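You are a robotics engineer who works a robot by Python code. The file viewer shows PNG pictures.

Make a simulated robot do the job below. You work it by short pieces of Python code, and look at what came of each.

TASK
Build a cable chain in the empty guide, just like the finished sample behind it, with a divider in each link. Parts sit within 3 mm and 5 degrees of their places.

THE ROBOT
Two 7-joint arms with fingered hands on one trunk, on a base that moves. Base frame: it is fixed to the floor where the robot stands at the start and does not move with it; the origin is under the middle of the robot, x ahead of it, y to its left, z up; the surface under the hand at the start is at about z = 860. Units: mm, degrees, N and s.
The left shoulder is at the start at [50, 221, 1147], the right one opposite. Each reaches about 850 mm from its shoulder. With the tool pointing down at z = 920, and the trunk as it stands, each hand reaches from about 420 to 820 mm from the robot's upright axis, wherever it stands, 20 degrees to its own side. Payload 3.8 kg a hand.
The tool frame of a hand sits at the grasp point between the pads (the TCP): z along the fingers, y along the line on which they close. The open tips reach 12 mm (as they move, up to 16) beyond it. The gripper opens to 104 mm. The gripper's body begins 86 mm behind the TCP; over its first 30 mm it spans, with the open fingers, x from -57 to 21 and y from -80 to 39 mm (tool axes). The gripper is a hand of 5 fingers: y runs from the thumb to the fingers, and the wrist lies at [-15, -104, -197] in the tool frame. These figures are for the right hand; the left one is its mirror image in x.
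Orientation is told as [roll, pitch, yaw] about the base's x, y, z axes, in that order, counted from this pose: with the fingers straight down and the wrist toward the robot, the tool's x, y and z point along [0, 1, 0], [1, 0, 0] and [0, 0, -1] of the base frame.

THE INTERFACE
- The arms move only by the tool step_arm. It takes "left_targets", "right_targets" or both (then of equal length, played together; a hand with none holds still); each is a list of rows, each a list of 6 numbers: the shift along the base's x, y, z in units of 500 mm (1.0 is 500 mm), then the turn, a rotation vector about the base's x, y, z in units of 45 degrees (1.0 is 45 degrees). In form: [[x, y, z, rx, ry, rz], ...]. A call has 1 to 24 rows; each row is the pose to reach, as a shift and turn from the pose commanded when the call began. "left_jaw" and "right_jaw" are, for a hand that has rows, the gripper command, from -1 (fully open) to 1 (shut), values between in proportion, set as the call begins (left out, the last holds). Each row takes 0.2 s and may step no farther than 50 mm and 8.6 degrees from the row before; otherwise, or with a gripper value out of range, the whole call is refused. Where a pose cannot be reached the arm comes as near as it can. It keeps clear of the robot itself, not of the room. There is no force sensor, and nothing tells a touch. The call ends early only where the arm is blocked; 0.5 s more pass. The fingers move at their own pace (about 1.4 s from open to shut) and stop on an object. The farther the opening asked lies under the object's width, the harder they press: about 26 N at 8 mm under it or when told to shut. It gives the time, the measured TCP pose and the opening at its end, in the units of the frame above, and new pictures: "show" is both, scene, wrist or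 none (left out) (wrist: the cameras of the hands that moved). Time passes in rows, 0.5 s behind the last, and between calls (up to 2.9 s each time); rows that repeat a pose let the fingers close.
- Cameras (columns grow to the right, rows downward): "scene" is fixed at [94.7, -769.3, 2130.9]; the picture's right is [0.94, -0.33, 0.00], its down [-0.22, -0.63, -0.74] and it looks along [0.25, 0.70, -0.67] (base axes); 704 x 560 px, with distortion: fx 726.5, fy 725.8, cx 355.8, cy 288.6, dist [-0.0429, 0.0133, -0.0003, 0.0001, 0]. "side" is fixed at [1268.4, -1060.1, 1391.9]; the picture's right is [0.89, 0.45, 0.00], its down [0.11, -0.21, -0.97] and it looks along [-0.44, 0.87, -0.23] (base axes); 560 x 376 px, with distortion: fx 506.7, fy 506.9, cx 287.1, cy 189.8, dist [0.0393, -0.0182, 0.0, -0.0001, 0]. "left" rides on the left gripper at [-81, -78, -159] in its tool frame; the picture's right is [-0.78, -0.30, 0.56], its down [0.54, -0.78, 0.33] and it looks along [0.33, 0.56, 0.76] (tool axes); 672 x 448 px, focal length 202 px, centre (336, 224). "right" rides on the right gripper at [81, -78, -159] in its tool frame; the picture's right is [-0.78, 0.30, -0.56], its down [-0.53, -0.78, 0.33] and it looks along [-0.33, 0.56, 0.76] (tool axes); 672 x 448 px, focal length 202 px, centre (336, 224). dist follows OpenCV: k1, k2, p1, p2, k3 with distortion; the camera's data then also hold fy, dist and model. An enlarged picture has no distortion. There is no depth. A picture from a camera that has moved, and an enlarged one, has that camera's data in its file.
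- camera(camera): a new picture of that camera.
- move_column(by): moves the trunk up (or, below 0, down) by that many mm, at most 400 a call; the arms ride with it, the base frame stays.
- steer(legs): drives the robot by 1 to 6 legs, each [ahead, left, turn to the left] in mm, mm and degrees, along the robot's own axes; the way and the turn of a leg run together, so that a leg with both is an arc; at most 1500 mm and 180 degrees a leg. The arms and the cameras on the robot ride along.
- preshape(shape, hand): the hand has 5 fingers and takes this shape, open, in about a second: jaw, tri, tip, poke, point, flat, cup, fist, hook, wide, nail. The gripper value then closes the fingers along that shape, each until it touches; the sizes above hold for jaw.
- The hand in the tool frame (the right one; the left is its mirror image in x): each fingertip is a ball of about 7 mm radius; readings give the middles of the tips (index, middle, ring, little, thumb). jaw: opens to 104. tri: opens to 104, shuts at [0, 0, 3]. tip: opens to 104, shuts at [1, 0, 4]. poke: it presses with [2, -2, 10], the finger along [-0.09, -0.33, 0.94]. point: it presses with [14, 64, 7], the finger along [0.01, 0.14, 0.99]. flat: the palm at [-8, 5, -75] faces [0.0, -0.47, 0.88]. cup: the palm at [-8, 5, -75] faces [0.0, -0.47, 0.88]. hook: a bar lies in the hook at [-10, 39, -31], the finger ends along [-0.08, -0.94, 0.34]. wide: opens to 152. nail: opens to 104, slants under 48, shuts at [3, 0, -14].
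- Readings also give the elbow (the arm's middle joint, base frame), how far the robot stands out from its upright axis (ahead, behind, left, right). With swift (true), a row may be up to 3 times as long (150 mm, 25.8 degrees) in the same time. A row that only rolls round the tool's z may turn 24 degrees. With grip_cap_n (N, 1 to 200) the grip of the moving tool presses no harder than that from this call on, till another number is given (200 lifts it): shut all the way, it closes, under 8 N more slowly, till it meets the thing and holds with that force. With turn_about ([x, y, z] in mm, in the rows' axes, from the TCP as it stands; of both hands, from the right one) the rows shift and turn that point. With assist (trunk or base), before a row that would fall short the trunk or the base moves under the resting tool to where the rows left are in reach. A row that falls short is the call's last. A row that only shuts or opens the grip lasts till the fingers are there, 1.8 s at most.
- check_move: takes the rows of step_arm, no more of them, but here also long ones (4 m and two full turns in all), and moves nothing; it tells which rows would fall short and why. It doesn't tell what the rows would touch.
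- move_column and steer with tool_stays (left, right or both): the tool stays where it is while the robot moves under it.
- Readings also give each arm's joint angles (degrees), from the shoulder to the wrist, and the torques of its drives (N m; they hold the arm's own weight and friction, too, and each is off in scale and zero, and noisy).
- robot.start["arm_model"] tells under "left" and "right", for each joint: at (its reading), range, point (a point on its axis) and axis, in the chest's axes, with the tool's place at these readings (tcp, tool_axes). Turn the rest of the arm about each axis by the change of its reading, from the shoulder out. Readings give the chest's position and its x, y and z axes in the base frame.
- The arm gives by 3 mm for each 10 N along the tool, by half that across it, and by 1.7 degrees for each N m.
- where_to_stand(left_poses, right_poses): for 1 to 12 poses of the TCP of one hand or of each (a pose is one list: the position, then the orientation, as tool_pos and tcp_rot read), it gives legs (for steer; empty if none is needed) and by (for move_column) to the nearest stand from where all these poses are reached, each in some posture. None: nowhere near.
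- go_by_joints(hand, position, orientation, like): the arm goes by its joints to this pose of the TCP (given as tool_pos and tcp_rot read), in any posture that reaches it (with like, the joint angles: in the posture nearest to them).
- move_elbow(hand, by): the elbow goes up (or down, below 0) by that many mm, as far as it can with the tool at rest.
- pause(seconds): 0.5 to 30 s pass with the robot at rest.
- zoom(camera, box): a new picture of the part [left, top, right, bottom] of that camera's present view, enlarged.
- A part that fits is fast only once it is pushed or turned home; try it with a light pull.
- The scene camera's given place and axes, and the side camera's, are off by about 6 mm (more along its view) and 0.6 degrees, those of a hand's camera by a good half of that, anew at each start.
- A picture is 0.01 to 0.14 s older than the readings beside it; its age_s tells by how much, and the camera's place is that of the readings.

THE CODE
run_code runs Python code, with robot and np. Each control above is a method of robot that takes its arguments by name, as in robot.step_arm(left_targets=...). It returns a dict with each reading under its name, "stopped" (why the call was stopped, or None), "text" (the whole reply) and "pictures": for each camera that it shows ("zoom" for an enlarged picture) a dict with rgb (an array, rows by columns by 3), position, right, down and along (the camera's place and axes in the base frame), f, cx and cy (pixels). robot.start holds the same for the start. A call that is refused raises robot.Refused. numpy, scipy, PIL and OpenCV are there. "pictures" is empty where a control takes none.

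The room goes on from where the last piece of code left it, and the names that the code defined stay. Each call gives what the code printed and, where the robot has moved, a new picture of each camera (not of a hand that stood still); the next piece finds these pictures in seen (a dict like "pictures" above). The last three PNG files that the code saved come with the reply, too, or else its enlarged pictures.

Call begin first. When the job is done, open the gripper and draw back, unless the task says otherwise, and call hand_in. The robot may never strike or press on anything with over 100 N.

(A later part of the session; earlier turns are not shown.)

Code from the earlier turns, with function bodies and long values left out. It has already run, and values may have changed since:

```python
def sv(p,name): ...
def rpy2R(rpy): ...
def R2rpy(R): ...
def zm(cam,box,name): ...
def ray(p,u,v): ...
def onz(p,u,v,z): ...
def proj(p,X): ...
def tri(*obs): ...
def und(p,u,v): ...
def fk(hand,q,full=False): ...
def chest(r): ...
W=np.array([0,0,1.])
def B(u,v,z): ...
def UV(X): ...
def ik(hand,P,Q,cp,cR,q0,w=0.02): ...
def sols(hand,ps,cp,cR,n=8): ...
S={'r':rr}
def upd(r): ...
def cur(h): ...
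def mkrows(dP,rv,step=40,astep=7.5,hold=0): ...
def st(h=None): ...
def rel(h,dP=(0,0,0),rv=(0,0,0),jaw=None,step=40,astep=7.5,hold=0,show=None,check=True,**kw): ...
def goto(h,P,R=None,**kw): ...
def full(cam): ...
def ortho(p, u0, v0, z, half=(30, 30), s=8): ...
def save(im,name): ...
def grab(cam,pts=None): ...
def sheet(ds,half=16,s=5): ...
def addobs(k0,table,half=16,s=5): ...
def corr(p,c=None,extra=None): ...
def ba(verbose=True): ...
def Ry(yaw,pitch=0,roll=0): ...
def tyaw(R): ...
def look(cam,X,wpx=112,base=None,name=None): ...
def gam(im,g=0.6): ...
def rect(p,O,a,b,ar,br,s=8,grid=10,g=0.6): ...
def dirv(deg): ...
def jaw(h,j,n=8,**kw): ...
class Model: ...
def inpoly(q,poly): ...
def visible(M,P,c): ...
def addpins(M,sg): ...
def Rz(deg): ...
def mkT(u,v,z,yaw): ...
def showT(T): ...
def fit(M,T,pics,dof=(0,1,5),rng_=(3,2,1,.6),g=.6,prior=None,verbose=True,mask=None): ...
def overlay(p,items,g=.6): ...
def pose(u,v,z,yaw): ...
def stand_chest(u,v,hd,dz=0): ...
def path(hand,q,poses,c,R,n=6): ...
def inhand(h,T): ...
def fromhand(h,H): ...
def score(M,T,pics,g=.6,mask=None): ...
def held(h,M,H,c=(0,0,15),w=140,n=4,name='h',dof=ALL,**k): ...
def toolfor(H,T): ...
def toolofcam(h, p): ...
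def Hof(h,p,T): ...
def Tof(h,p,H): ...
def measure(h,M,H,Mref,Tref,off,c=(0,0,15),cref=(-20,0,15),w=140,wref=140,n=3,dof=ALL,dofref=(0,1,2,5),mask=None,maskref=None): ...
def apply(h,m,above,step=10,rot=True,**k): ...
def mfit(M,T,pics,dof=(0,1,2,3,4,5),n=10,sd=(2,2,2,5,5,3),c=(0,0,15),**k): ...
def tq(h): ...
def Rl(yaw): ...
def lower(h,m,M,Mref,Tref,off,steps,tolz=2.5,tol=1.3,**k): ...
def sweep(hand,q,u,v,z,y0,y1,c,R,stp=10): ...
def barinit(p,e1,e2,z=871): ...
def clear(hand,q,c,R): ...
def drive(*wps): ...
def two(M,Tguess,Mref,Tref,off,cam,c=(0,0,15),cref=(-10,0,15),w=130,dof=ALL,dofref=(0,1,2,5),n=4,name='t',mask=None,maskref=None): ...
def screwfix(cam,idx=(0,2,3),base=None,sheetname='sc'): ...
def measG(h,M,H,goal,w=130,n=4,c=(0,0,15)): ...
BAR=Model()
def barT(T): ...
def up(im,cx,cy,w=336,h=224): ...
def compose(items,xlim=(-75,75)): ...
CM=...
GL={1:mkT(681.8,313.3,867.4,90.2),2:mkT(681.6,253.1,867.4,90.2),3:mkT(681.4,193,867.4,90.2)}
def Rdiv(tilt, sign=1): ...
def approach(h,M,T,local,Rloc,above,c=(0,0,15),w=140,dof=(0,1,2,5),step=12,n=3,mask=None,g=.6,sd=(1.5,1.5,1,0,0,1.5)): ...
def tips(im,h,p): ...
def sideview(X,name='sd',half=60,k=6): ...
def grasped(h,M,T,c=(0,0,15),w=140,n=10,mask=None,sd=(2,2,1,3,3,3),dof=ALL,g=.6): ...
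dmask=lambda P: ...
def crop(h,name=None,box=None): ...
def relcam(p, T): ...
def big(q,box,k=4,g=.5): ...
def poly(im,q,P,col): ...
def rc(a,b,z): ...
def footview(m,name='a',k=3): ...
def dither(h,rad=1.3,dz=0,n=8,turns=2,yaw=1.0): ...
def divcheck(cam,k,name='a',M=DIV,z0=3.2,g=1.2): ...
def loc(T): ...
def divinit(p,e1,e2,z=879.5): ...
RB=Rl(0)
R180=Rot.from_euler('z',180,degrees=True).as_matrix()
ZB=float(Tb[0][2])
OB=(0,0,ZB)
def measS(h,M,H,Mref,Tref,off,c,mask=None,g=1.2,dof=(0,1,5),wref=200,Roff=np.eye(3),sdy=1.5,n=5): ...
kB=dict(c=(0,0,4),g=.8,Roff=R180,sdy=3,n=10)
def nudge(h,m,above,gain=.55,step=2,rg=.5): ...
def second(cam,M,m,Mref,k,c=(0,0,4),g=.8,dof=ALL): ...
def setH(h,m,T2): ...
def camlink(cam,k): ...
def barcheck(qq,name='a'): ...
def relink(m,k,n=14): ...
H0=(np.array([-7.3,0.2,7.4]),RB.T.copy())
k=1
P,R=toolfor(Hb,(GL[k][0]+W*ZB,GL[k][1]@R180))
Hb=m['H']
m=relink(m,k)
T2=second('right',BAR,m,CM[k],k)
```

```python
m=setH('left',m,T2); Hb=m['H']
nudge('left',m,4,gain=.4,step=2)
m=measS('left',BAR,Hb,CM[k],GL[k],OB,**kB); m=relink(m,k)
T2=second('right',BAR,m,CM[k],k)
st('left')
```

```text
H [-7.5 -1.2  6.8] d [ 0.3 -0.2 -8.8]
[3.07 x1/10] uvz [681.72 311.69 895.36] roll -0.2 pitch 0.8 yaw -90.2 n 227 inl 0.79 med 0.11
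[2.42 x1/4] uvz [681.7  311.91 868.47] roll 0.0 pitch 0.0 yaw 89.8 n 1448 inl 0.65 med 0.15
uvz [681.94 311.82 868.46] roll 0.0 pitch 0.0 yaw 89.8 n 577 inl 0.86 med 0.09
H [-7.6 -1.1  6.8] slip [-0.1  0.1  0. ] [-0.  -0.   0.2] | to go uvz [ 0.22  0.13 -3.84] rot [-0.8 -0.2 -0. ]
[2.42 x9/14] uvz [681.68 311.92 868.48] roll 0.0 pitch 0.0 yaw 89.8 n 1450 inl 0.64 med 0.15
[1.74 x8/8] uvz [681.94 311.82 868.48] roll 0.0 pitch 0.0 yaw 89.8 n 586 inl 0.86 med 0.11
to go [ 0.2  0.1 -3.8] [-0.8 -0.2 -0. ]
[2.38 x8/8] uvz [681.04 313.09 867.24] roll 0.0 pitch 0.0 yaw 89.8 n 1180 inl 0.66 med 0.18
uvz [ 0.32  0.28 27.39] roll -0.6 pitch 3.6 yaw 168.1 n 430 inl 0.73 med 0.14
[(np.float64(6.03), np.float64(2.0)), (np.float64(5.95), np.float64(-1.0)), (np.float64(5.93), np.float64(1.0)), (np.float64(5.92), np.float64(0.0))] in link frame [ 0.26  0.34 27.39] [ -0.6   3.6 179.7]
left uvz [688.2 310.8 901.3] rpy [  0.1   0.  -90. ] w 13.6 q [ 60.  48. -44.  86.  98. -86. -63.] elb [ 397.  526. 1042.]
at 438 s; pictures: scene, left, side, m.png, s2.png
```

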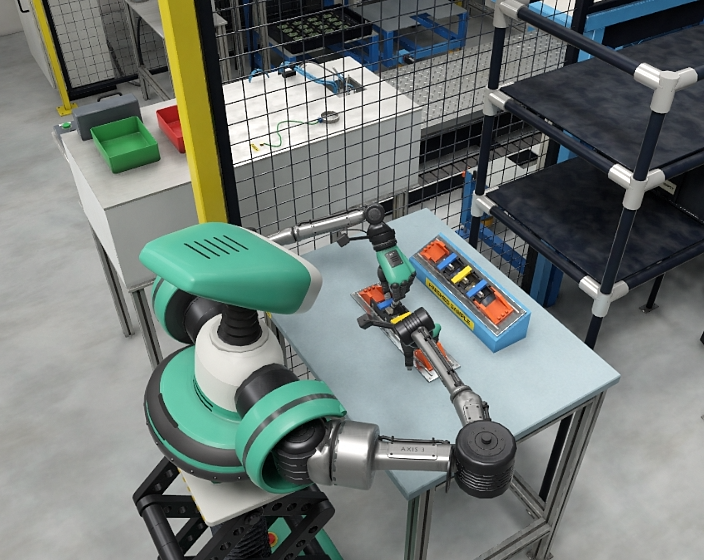

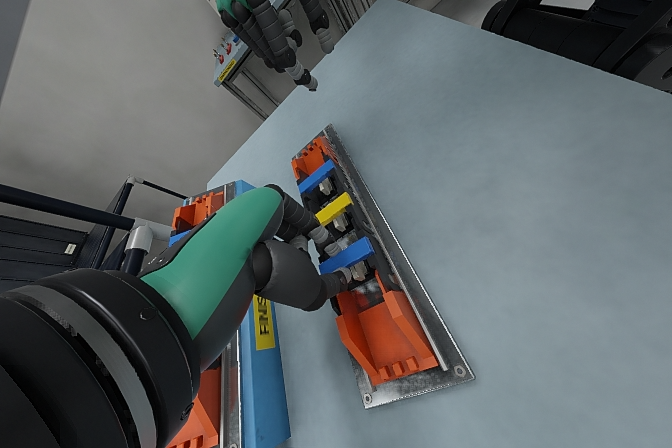

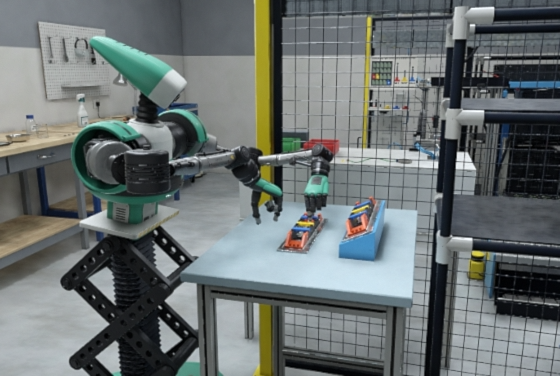

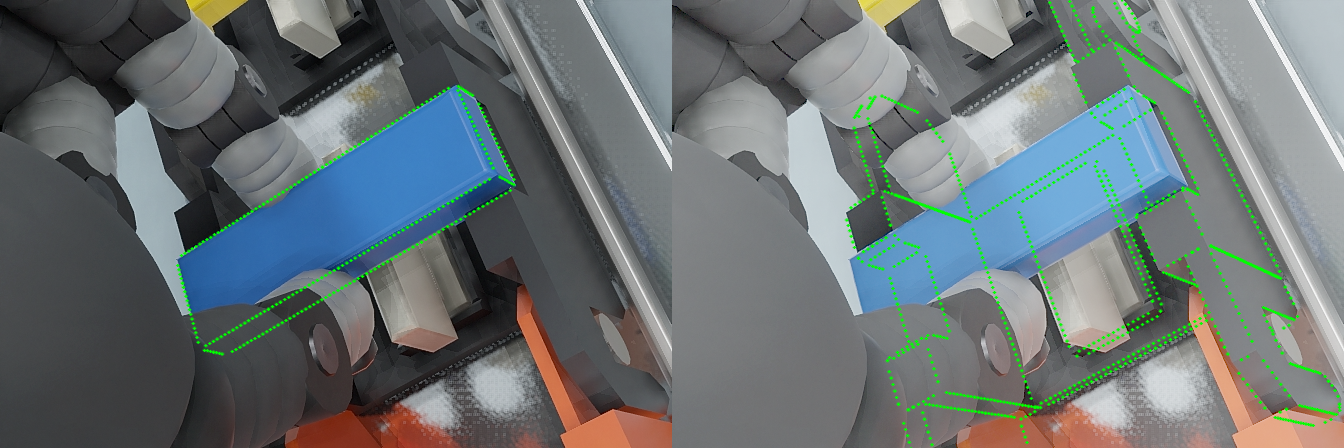

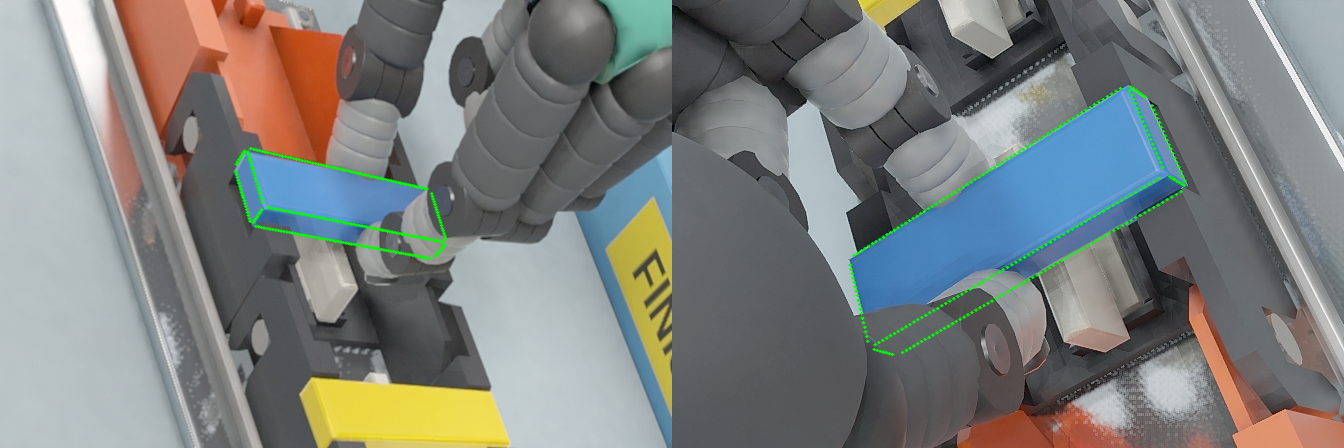

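```python
rel('left',B(0.1,0,-4.5),step=1.5,hold=1)
m=measS('left',BAR,Hb,CM[k],GL[k],OB,**kB); m=relink(m,k)
T2=second('right',BAR,m,CM[k],k)
st('left')
```

```text
[2.91 x1/10] uvz [682.17 311.41 892.71] roll -0.2 pitch 0.9 yaw -90.1 n 215 inl 0.82 med 0.10
[2.38 x2/4] uvz [682.39 311.04 868.96] roll 0.0 pitch 0.0 yaw 89.8 n 1440 inl 0.72 med 0.13
uvz [682.45 311.   868.96] roll 0.0 pitch 0.0 yaw 89.8 n 578 inl 0.86 med 0.10
H [-7.9 -1.2  6.8] slip [-0.4 -0.   0. ] [-0. -0.  0.] | to go uvz [ 0.28 -0.41 -0.7 ] rot [-0.9 -0.2 -0.1]
[2.39 x11/14] uvz [682.39 311.04 868.98] roll 0.0 pitch 0.0 yaw 89.8 n 1436 inl 0.72 med 0.14
[1.68 x8/8] uvz [682.44 311.01 868.98] roll 0.0 pitch 0.0 yaw 89.8 n 596 inl 0.82 med 0.11
to go [ 0.3 -0.4 -0.7] [-0.9 -0.2 -0.1]
[2.49 x7/8] uvz [681.32 313.62 866.85] roll 0.0 pitch 0.0 yaw 90.0 n 1170 inl 0.68 med 0.18
uvz [ 0.38  0.03 23.74] roll -0.0 pitch 0.4 yaw 168.8 n 417 inl 0.83 med 0.10
[(np.float64(5.85), np.float64(1.0)), (np.float64(5.84), np.float64(0.0)), (np.float64(5.81), np.float64(-1.0)), (np.float64(5.71), np.float64(-2.0))] in link frame [ 0.37  0.11 23.74] [  -0.     0.4 -179.6]
left uvz [687.7 312.5 899. ] rpy [  0.1   0.  -90. ] w 13.7 q [ 60.  48. -44.  86.  98. -86. -63.] elb [ 398.  527. 1042.]
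at 439 s; pictures: scene, left, side, m.png, s2.png
```

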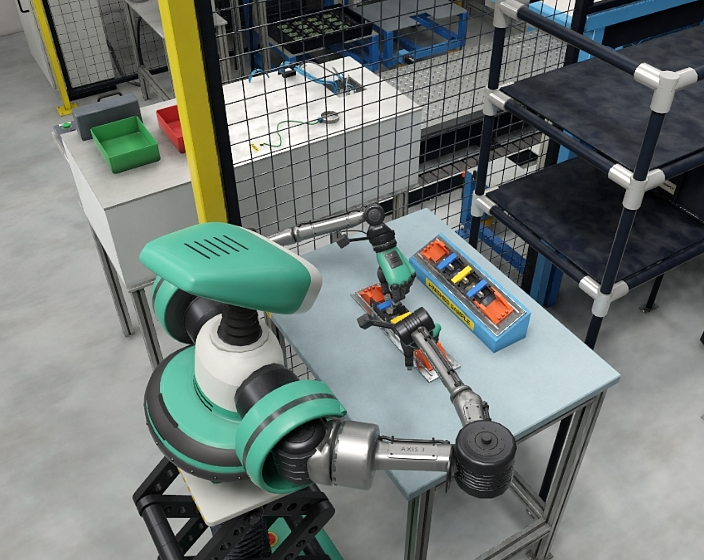

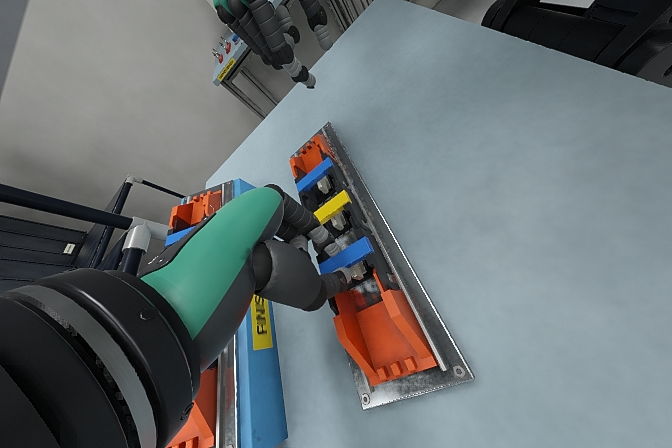

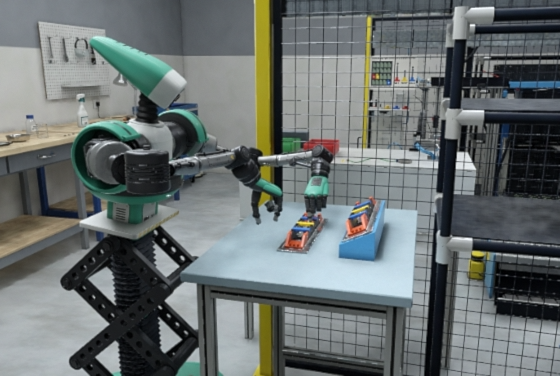

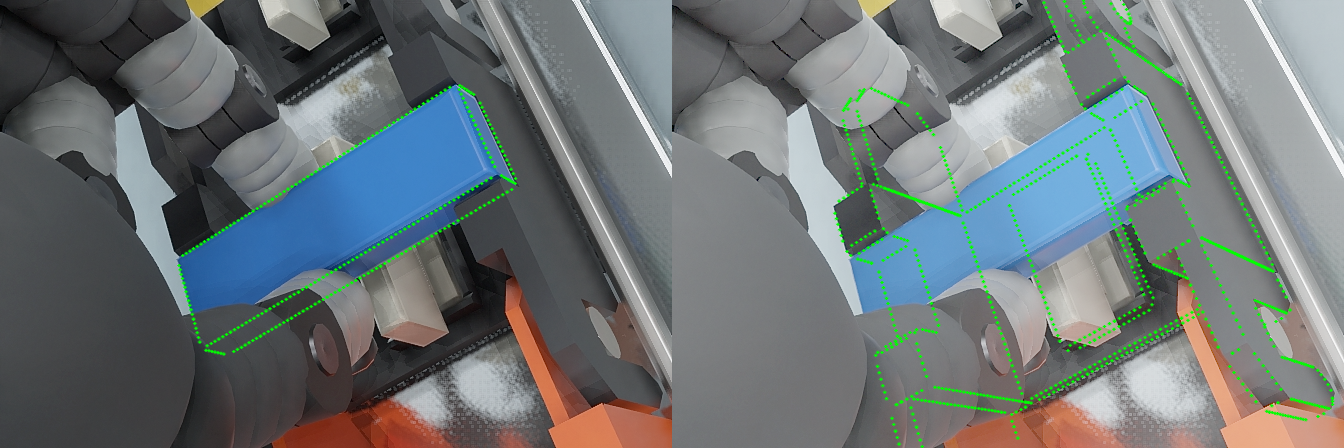

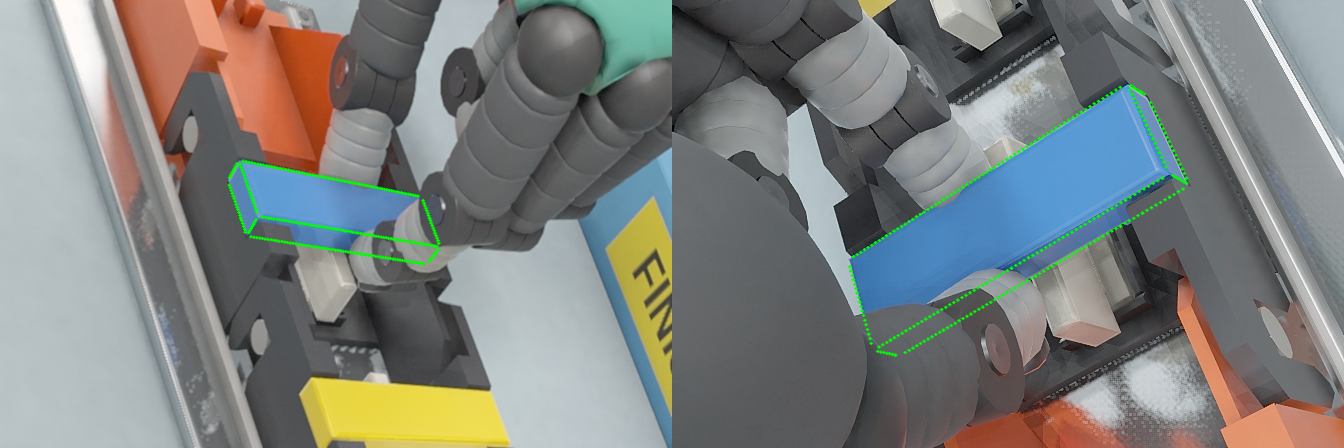

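```python
rel('left',B(0,0,-2.2),step=1.1,hold=2)
m=measS('left',BAR,Hb,CM[k],GL[k],OB,**kB); m=relink(m,k)
T2=second('right',BAR,m,CM[k],k)
st('left'); print(S['r']['left_joint torques'])
```

```text
[2.96 x10/10] uvz [682.65 311.57 890.88] roll -0.2 pitch 0.9 yaw -89.8 n 216 inl 0.85 med 0.09
[2.38 x3/4] uvz [682.33 311.43 868.23] roll 0.0 pitch 0.0 yaw 89.8 n 1406 inl 0.73 med 0.13
uvz [682.38 311.41 868.23] roll -0.0 pitch 0.0 yaw 89.8 n 556 inl 0.86 med 0.10
H [-7.7 -1.1  6.8] slip [-0.2  0.1 -0. ] [ 0.   0.  -0.2] | to go uvz [-0.27 -0.17  0.4 ] rot [-0.9 -0.2 -0.4]
[2.38 x12/14] uvz [682.32 311.43 868.25] roll 0.0 pitch 0.0 yaw 89.8 n 1406 inl 0.72 med 0.13
[1.71 x7/8] uvz [682.38 311.42 868.25] roll -0.0 pitch 0.0 yaw 89.8 n 584 inl 0.83 med 0.11
to go [-0.3 -0.1  0.4] [-0.9 -0.2 -0.4]
[2.51 x8/8] uvz [681.31 313.7  866.72] roll 0.0 pitch 0.0 yaw 90.0 n 1195 inl 0.67 med 0.19
uvz [ 0.34 -0.27 23.19] roll -0.7 pitch -0.7 yaw 168.8 n 416 inl 0.83 med 0.10
[(np.float64(5.83), np.float64(1.0)), (np.float64(5.78), np.float64(3.0)), (np.float64(5.75), np.float64(2.0)), (np.float64(5.75), np.float64(0.0))] in link frame [ 0.39 -0.2  23.19] [  -0.7   -0.7 -179.6]
left uvz [689.  311.9 896.9] rpy [  0.1   0.  -90. ] w 13.7 q [ 59.  48. -44.  86.  97. -85. -63.] elb [ 399.  527. 1041.]
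[13.67, 3.71, 5.53, 1.81, 0.41, 0.28, -0.09]
at 440 s; pictures: scene, side, m.png, s2.png
```

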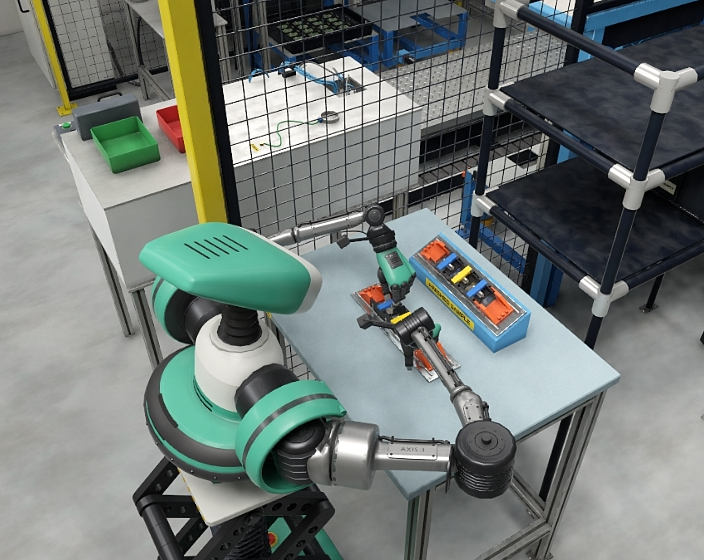

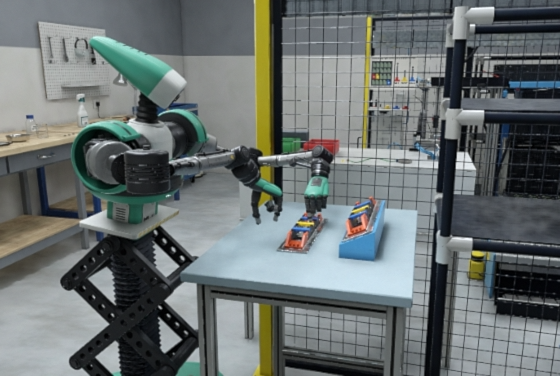

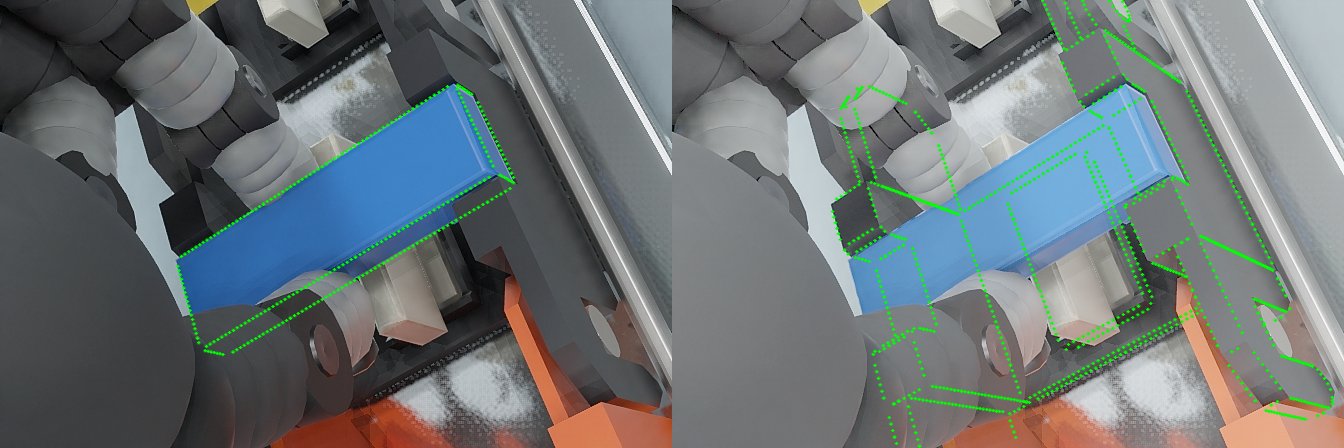

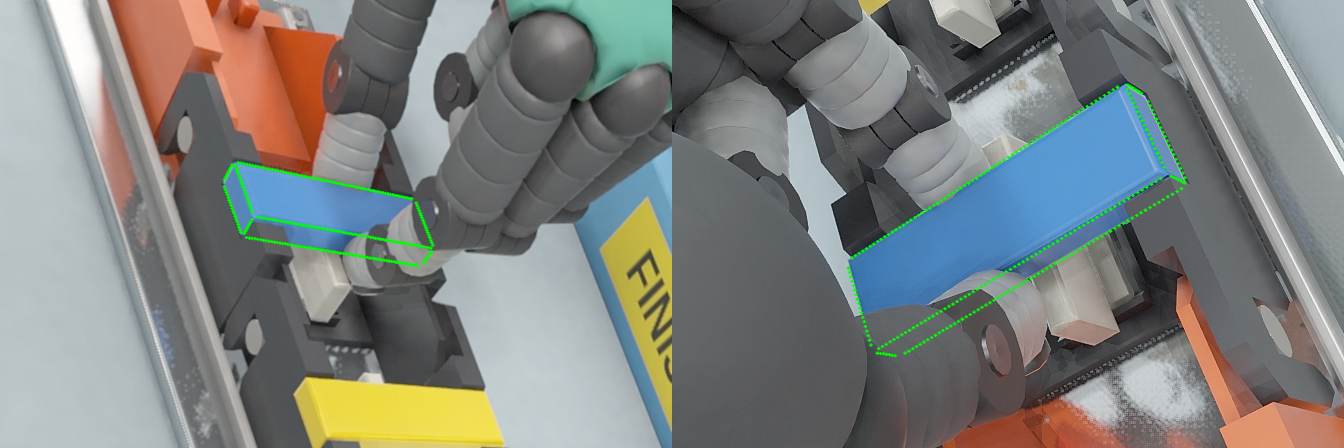

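```python
rel('left',B(0,0,4.5),step=1.5,hold=1)
m=measS('left',BAR,Hb,CM[k],GL[k],OB,**kB); m=relink(m,k)
T2=second('right',BAR,m,CM[k],k)
st('left')
```

```text
[2.93 x7/10] uvz [681.38 314.11 895.1 ] roll -0.2 pitch 0.9 yaw -89.8 n 218 inl 0.80 med 0.12
[2.43 x3/4] uvz [681.59 313.45 868.43] roll 0.0 pitch 0.0 yaw 90.0 n 1453 inl 0.75 med 0.14
uvz [681.57 313.58 868.43] roll -0.0 pitch -0.0 yaw 90.0 n 563 inl 0.84 med 0.09
H [-7.6 -1.3  6.8] slip [-0.1 -0.1 -0. ] [ 0.  0. -0.] | to go uvz [ 0.19 -0.52 -3.62] rot [-0.9 -0.2 -0.2]
[2.43 x9/14] uvz [681.59 313.45 868.43] roll 0.0 pitch 0.0 yaw 90.0 n 1452 inl 0.75 med 0.14
[1.67 x6/8] uvz [681.57 313.58 868.43] roll -0.0 pitch 0.0 yaw 90.0 n 583 inl 0.80 med 0.11
to go [ 0.2 -0.5 -3.6] [-0.9 -0.2 -0.2]
[2.45 x6/8] uvz [681.75 314.47 866.32] roll 0.0 pitch 0.0 yaw 89.9 n 1158 inl 0.68 med 0.17
uvz [ 0.45  0.04 26.4 ] roll -0.2 pitch 0.7 yaw 168.5 n 425 inl 0.82 med 0.11
[(np.float64(5.88), np.float64(-1.0)), (np.float64(5.88), np.float64(0.0)), (np.float64(5.87), np.float64(1.0)), (np.float64(5.83), np.float64(-2.0))] in link frame [ 0.43  0.13 26.4 ] [  -0.2    0.7 -179.8]
left uvz [688.4 312.7 901.1] rpy [  0.1   0.  -90. ] w 13.7 q [ 60.  48. -44.  86.  98. -86. -63.] elb [ 400.  528. 1041.]
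at 441 s; pictures: scene, left, side, m.png, s2.png
```

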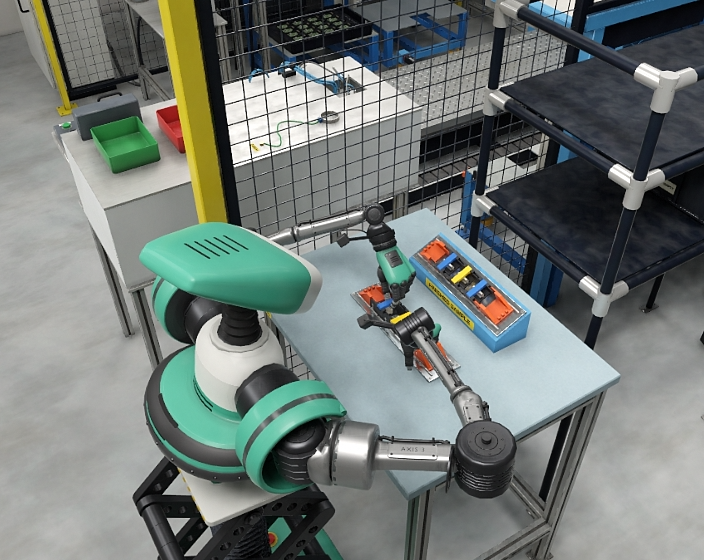

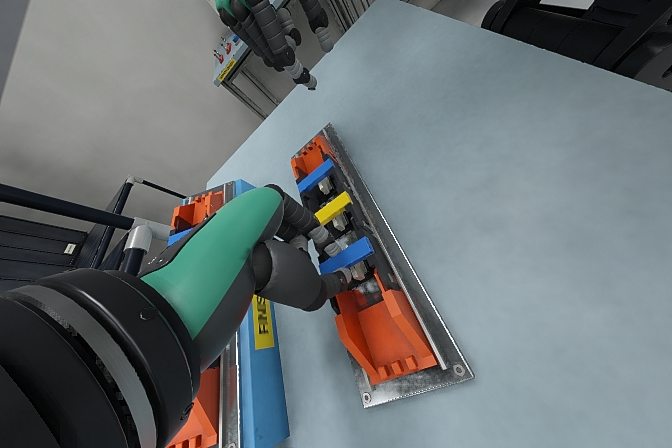

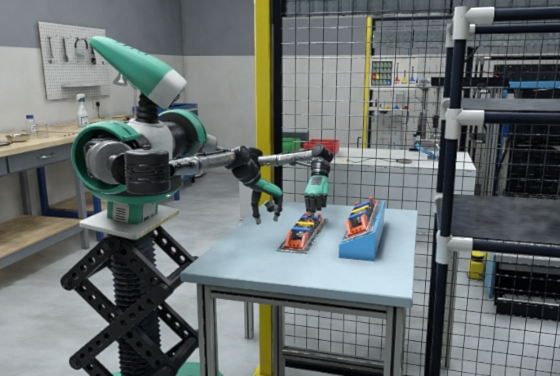

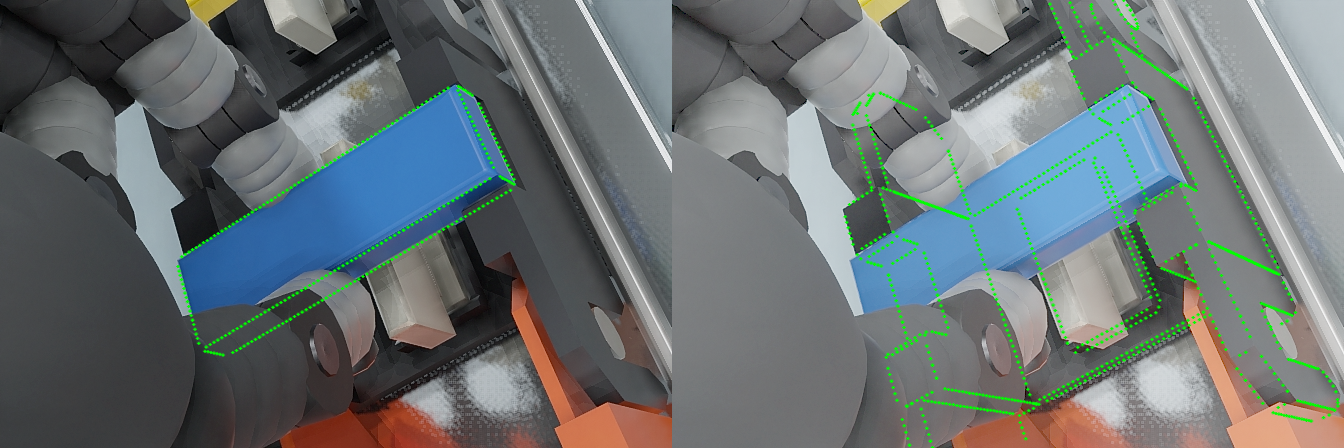

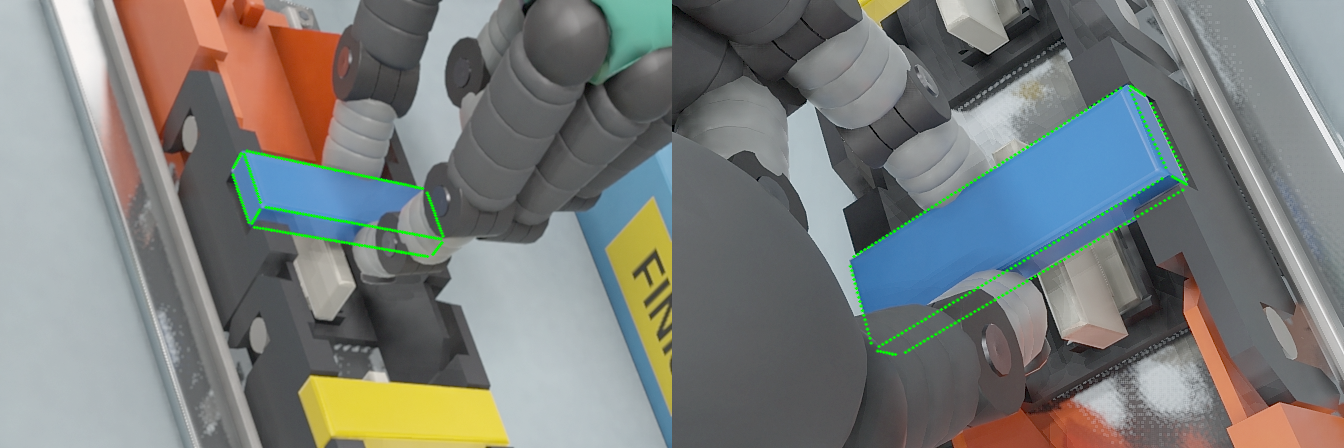

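```python
rel('left',B(0,-0.2,-4.6),step=1.5,hold=2)
m=measS('left',BAR,Hb,CM[k],GL[k],OB,**kB)
st('left')
if m['d'][2]>-1.0:
    jaw('left',0.48,4)
    rel('left',W*38,step=8)
    qq=[camlink('left',1),camlink('right',1)]
    barcheck(qq,'a')
```

```text
[2.92 x10/10] uvz [681.57 311.4  892.16] roll -0.2 pitch 0.7 yaw -90.6 n 215 inl 0.84 med 0.09
[2.11 x1/4] uvz [681.92 311.41 868.06] roll 0.0 pitch 0.0 yaw 89.9 n 1347 inl 0.64 med 0.17
uvz [682.09 311.14 868.06] roll 0.0 pitch -0.0 yaw 89.9 n 565 inl 0.78 med 0.09
H [-7.3 -1.2  6.8] slip [ 0.2  0.  -0. ] [-0.  -0.   0.6] | to go uvz [ 0.53 -0.26 -1.06] rot [-0.7 -0.2  0.6]
left uvz [689.5 311.8 896.9] rpy [  0.1  -0.1 -90. ] w 13.2 q [ 59.  48. -44.  86.  97. -85. -63.] elb [ 397.  526. 1038.]
at 442 s; pictures: scene, left, side, m.png
```

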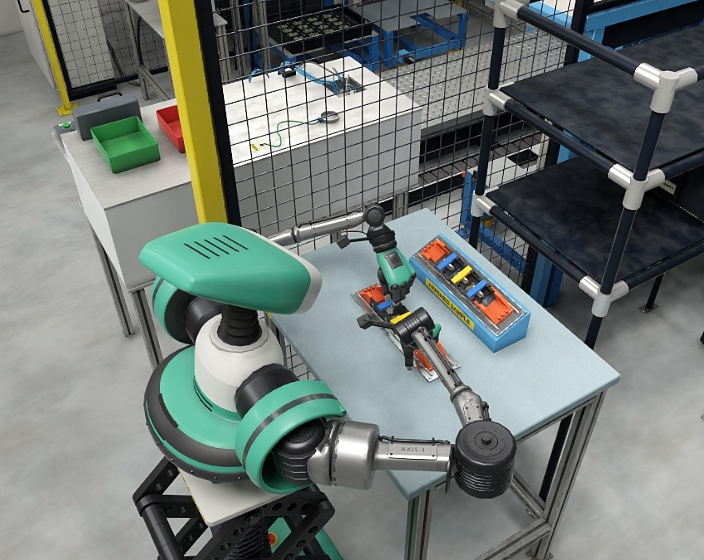

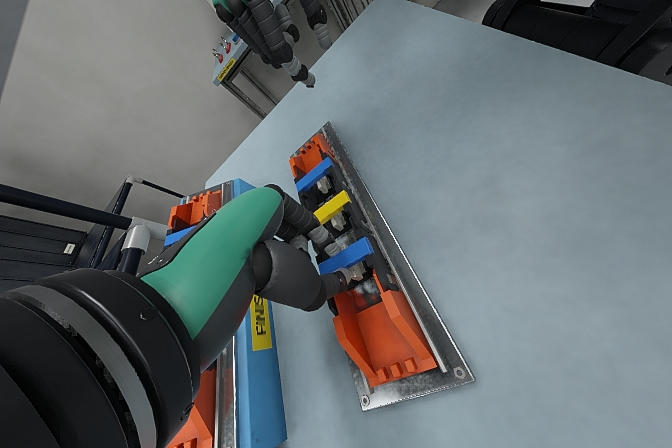

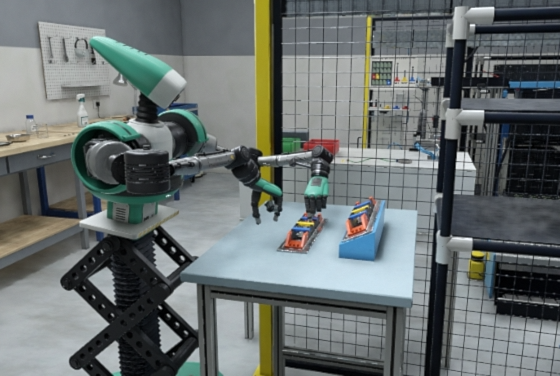

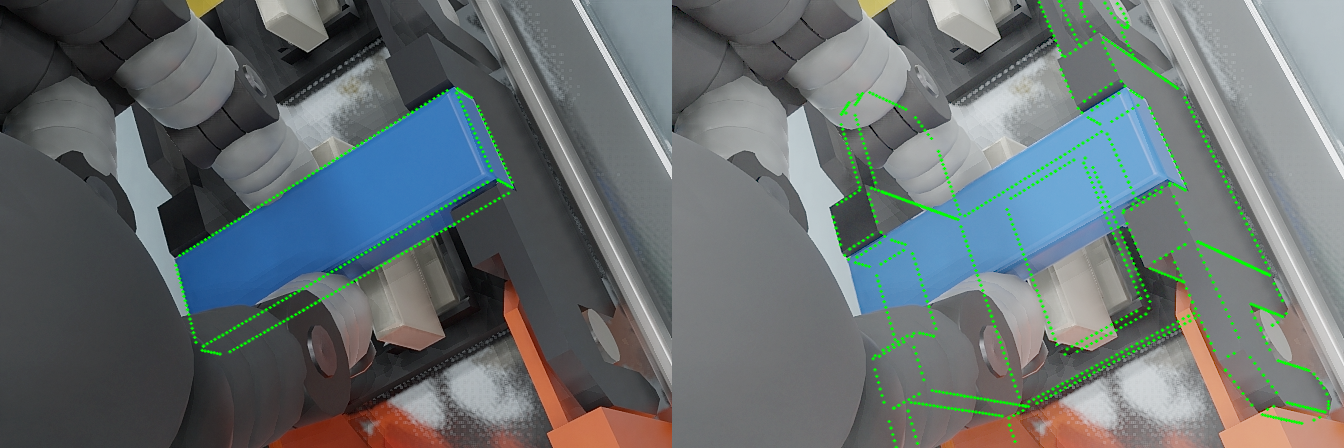

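```python
m=relink(m,k)
T2=second('right',BAR,m,CM[k],k)
if T2[0][2]<24:
    jaw('left',0.48,4)
    rel('left',W*38,step=8)
    qq=[camlink('left',1),camlink('right',1)]
    barcheck(qq,'a')
st('left')
```

```text
[2.39 x7/14] uvz [681.44 311.56 869.18] roll 0.0 pitch 0.0 yaw 89.8 n 1410 inl 0.69 med 0.14
[1.69 x8/8] uvz [681.68 311.51 869.18] roll -0.0 pitch 0.0 yaw 89.8 n 580 inl 0.84 med 0.07
to go [0.1 0.1 0.1] [-0.7 -0.2  0.4]
[2.51 x8/8] uvz [681.35 313.64 867.01] roll 0.0 pitch 0.0 yaw 89.7 n 1198 inl 0.71 med 0.18
uvz [-0.07  0.12 23.16] roll -0.6 pitch -0.6 yaw 168.0 n 414 inl 0.79 med 0.12
[(np.float64(5.8), np.float64(1.0)), (np.float64(5.8), np.float64(0.0)), (np.float64(5.78), np.float64(-2.0)), (np.float64(5.73), np.float64(-1.0))] in link frame [-0.1   0.11 23.16] [ -0.6  -0.6 179.7]
[2.57 x2/6] uvz [681.98 311.23 867.88] roll 0.0 pitch 0.0 yaw 89.8 n 1470 inl 0.71 med 0.15
uvz [682.13 311.18 867.82] roll -0.0 pitch 0.0 yaw 89.8 n 1001 inl 0.83 med 0.10
[2.92 x4/6] uvz [681.96 314.39 866.14] roll 0.0 pitch 0.0 yaw 89.8 n 1308 inl 0.59 med 0.15
uvz [681.68 314.05 866.57] roll 0.0 pitch 0.0 yaw 89.8 n 1221 inl 0.70 med 0.15
[3.68 x5/5] uvz [-0.02  0.21 23.51] roll 0.2 pitch 1.1 yaw -11.9 n 314 inl 0.89 med 0.08
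bar [-0.06  0.2  23.51] [ 0.2  1.1 -0.2]
[2.96 x5/5] uvz [-0.09 -0.11  4.55] roll 0.0 pitch 0.0 yaw -11.7 n 269 inl 0.72 med 0.11
div [-0.06 -0.13  4.55] [0. 0. 0.]
left uvz [688.5 311.9 934.7] rpy [  0.   0. -90.] w 28.5 q [ 62.  49. -43.  87.  98. -89. -60.] elb [ 404.  527. 1047.]
at 445 s; pictures: scene, left, side, m.png, s2.png, a.png
```

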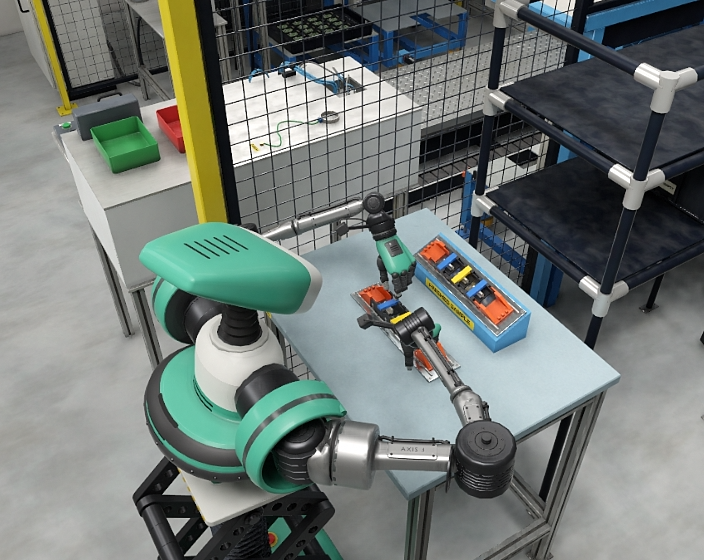

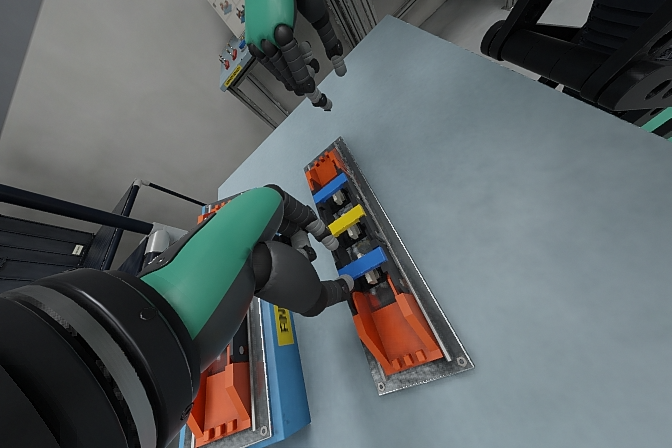

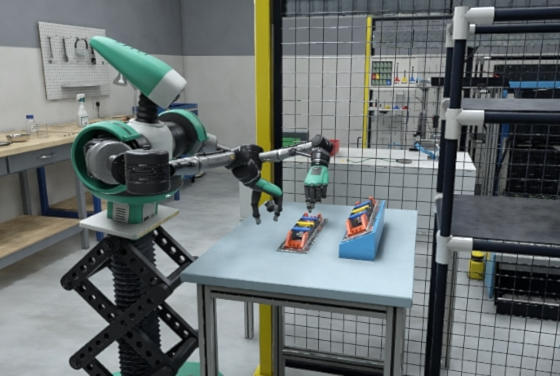

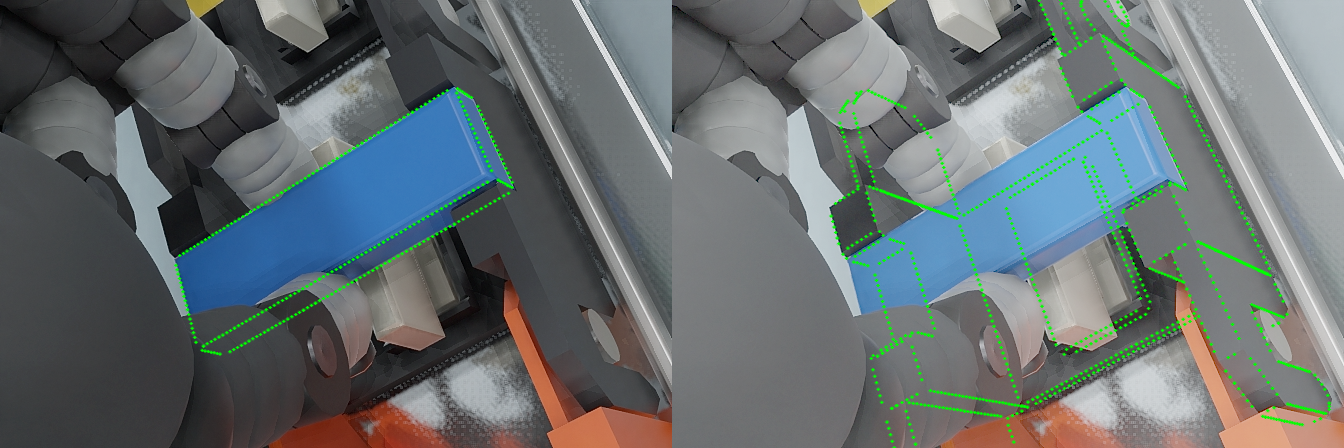

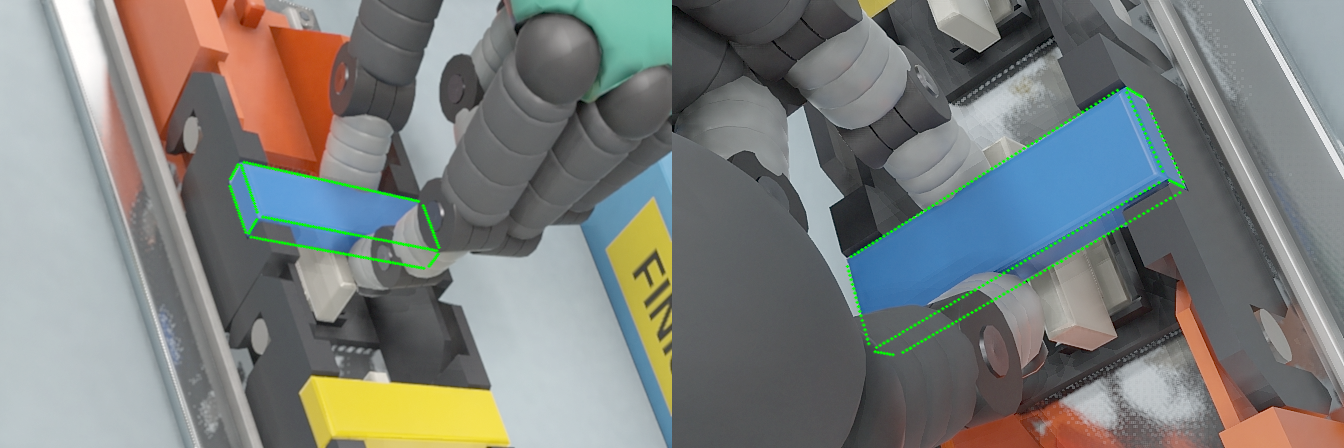

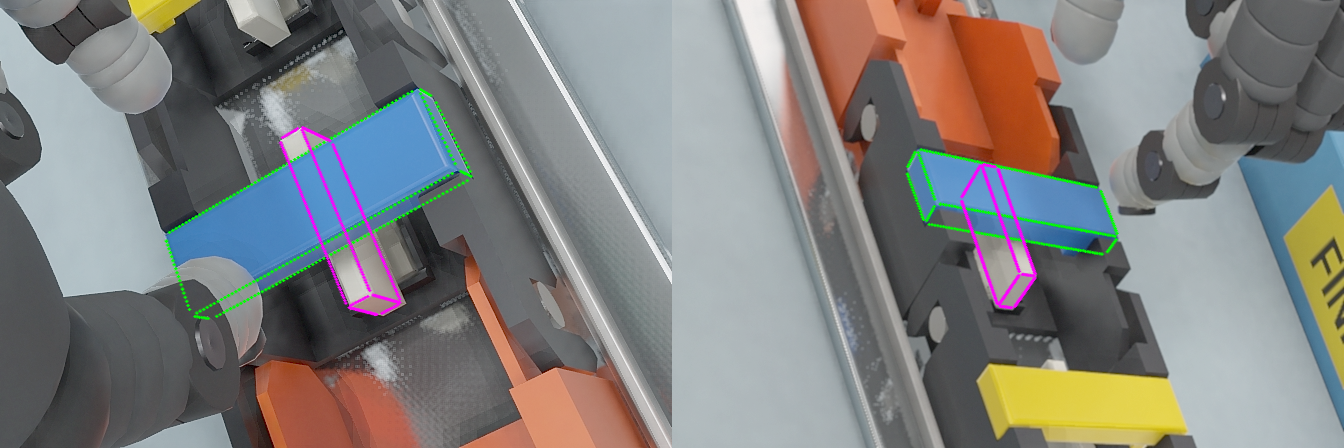

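```python
rel('left',W*25,step=15)
r=upd(robot.preshape(shape='poke',hand='left'))
print(r['left_fingertips'], r['left_gripper_width'])
goto('left',B(682,313,930),Ry(-90),step=10)
st('left')
b=full('right'); p=look('right',GL[1][0]+W*40,160,base=b); 
b2=full('left'); p2=look('left',GL[1][0]+W*35,160,base=b2)
save(np.hstack([p['rgb'],p2['rgb']]),'a')
print(BAR if not isinstance(BAR,dict) else BAR.keys())
```

```text
[[-2.5, 3.1, 3.4], [9.0, -3.1, -41.3], [25.0, -7.1, -51.2], [38.3, -9.7, -56.1], [-12.6, 1.1, -38.3]] 0.0
left uvz [681.4 312.2 928.4] rpy [  0.   -0.1 -90. ] w 0.0 q [ 62.  50. -44.  89. 100. -87. -60.] elb [ 397.  533. 1049.]
<Model object at 0x7fef3534bbf0>
at 449 s; pictures: scene, left, side, a.png
```

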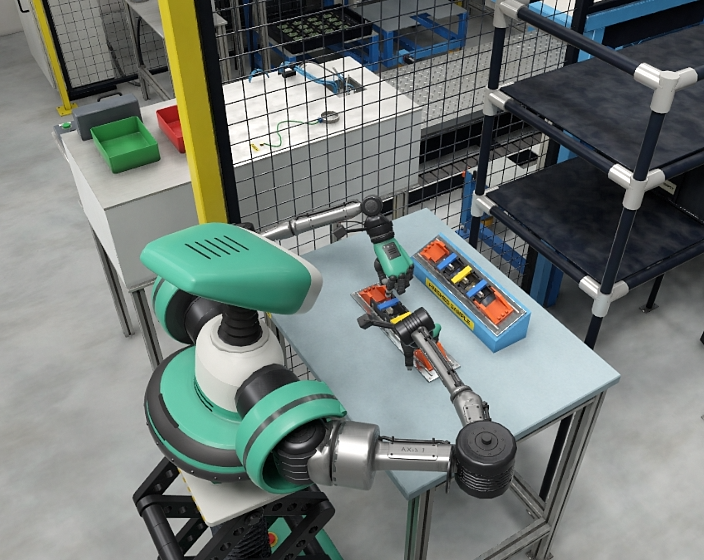

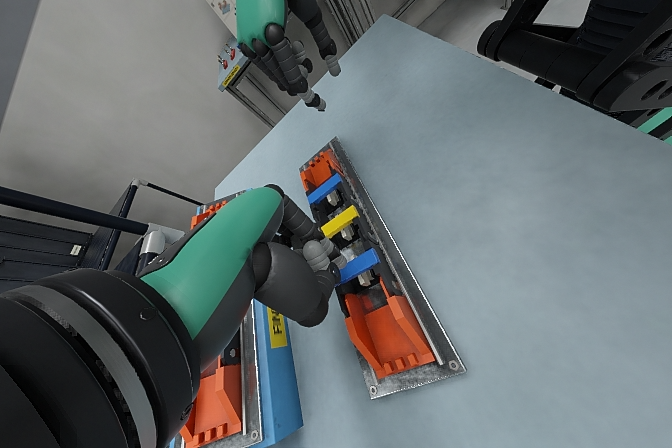

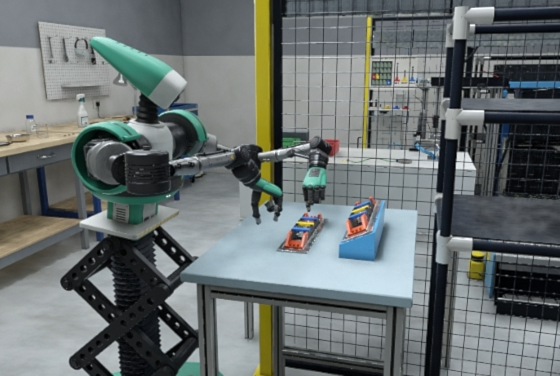

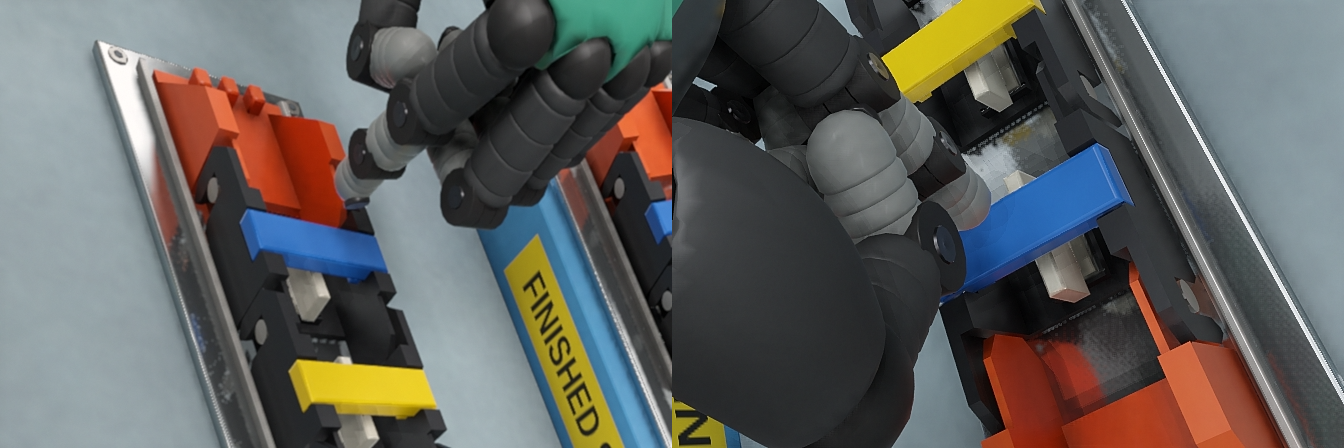

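```python
print(np.array(BAR.P).max(0) if hasattr(BAR,'P') else vars(BAR).keys())
goto('left',B(684,313.3,912),Ry(-90),step=4,hold=1)
st('left'); print(S['r']['left_joint torques'],S['r']['left_fingertips'][0])
ims=[look('right',GL[1][0]+W*30,90)['rgb']]
for i in range(3):
    rel('left',-W*2.7,step=1.4,hold=1)
    st('left'); print(S['r']['left_joint torques'],S['r']['left_fingertips'][0])
    ims.append(look('right',GL[1][0]+W*30,90)['rgb'])
save(np.vstack([np.hstack(ims[:2]),np.hstack(ims[2:])]),'a')
```

```text
[ 8. 28.  7.]
left uvz [685.3 311.9 912.3] rpy [  0.   -0.1 -90. ] w 0.0 q [ 61.  50. -44.  88.  99. -86. -62.] elb [ 398.  531. 1044.]
[14.04, 4.26, 6.45, 2.29, 0.66, 0.49, -0.11] [-3.0, -0.2, 2.5]
left uvz [685.5 311.9 910.5] rpy [  0.   -0.1 -90. ] w 0.0 q [ 60.  50. -44.  88.  99. -86. -62.] elb [ 397.  533. 1043.]
[14.48, 4.59, 6.56, 2.32, 0.73, 0.5, -0.14] [-3.0, -0.2, 2.5]
left uvz [684.2 311.9 909.5] rpy [  0.   -0.1 -90. ] w 0.0 q [ 60.  50. -44.  87.  99. -86. -62.] elb [ 398.  532. 1044.]
[13.29, 3.97, 5.83, 1.42, 0.32, 0.38, -0.15] [-2.2, -0.1, 4.0]
left uvz [683.5 311.7 908.8] rpy [  0.2  -0.2 -89.9] w 0.0 q [ 60.  50. -44.  87.  99. -86. -62.] elb [ 395.  531. 1043.]
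[11.6, 3.9, 4.21, 1.35, 0.02, 0.17, -0.17] [-2.6, -1.0, 2.8]
at 453 s; pictures: scene, left, side, a.png
```

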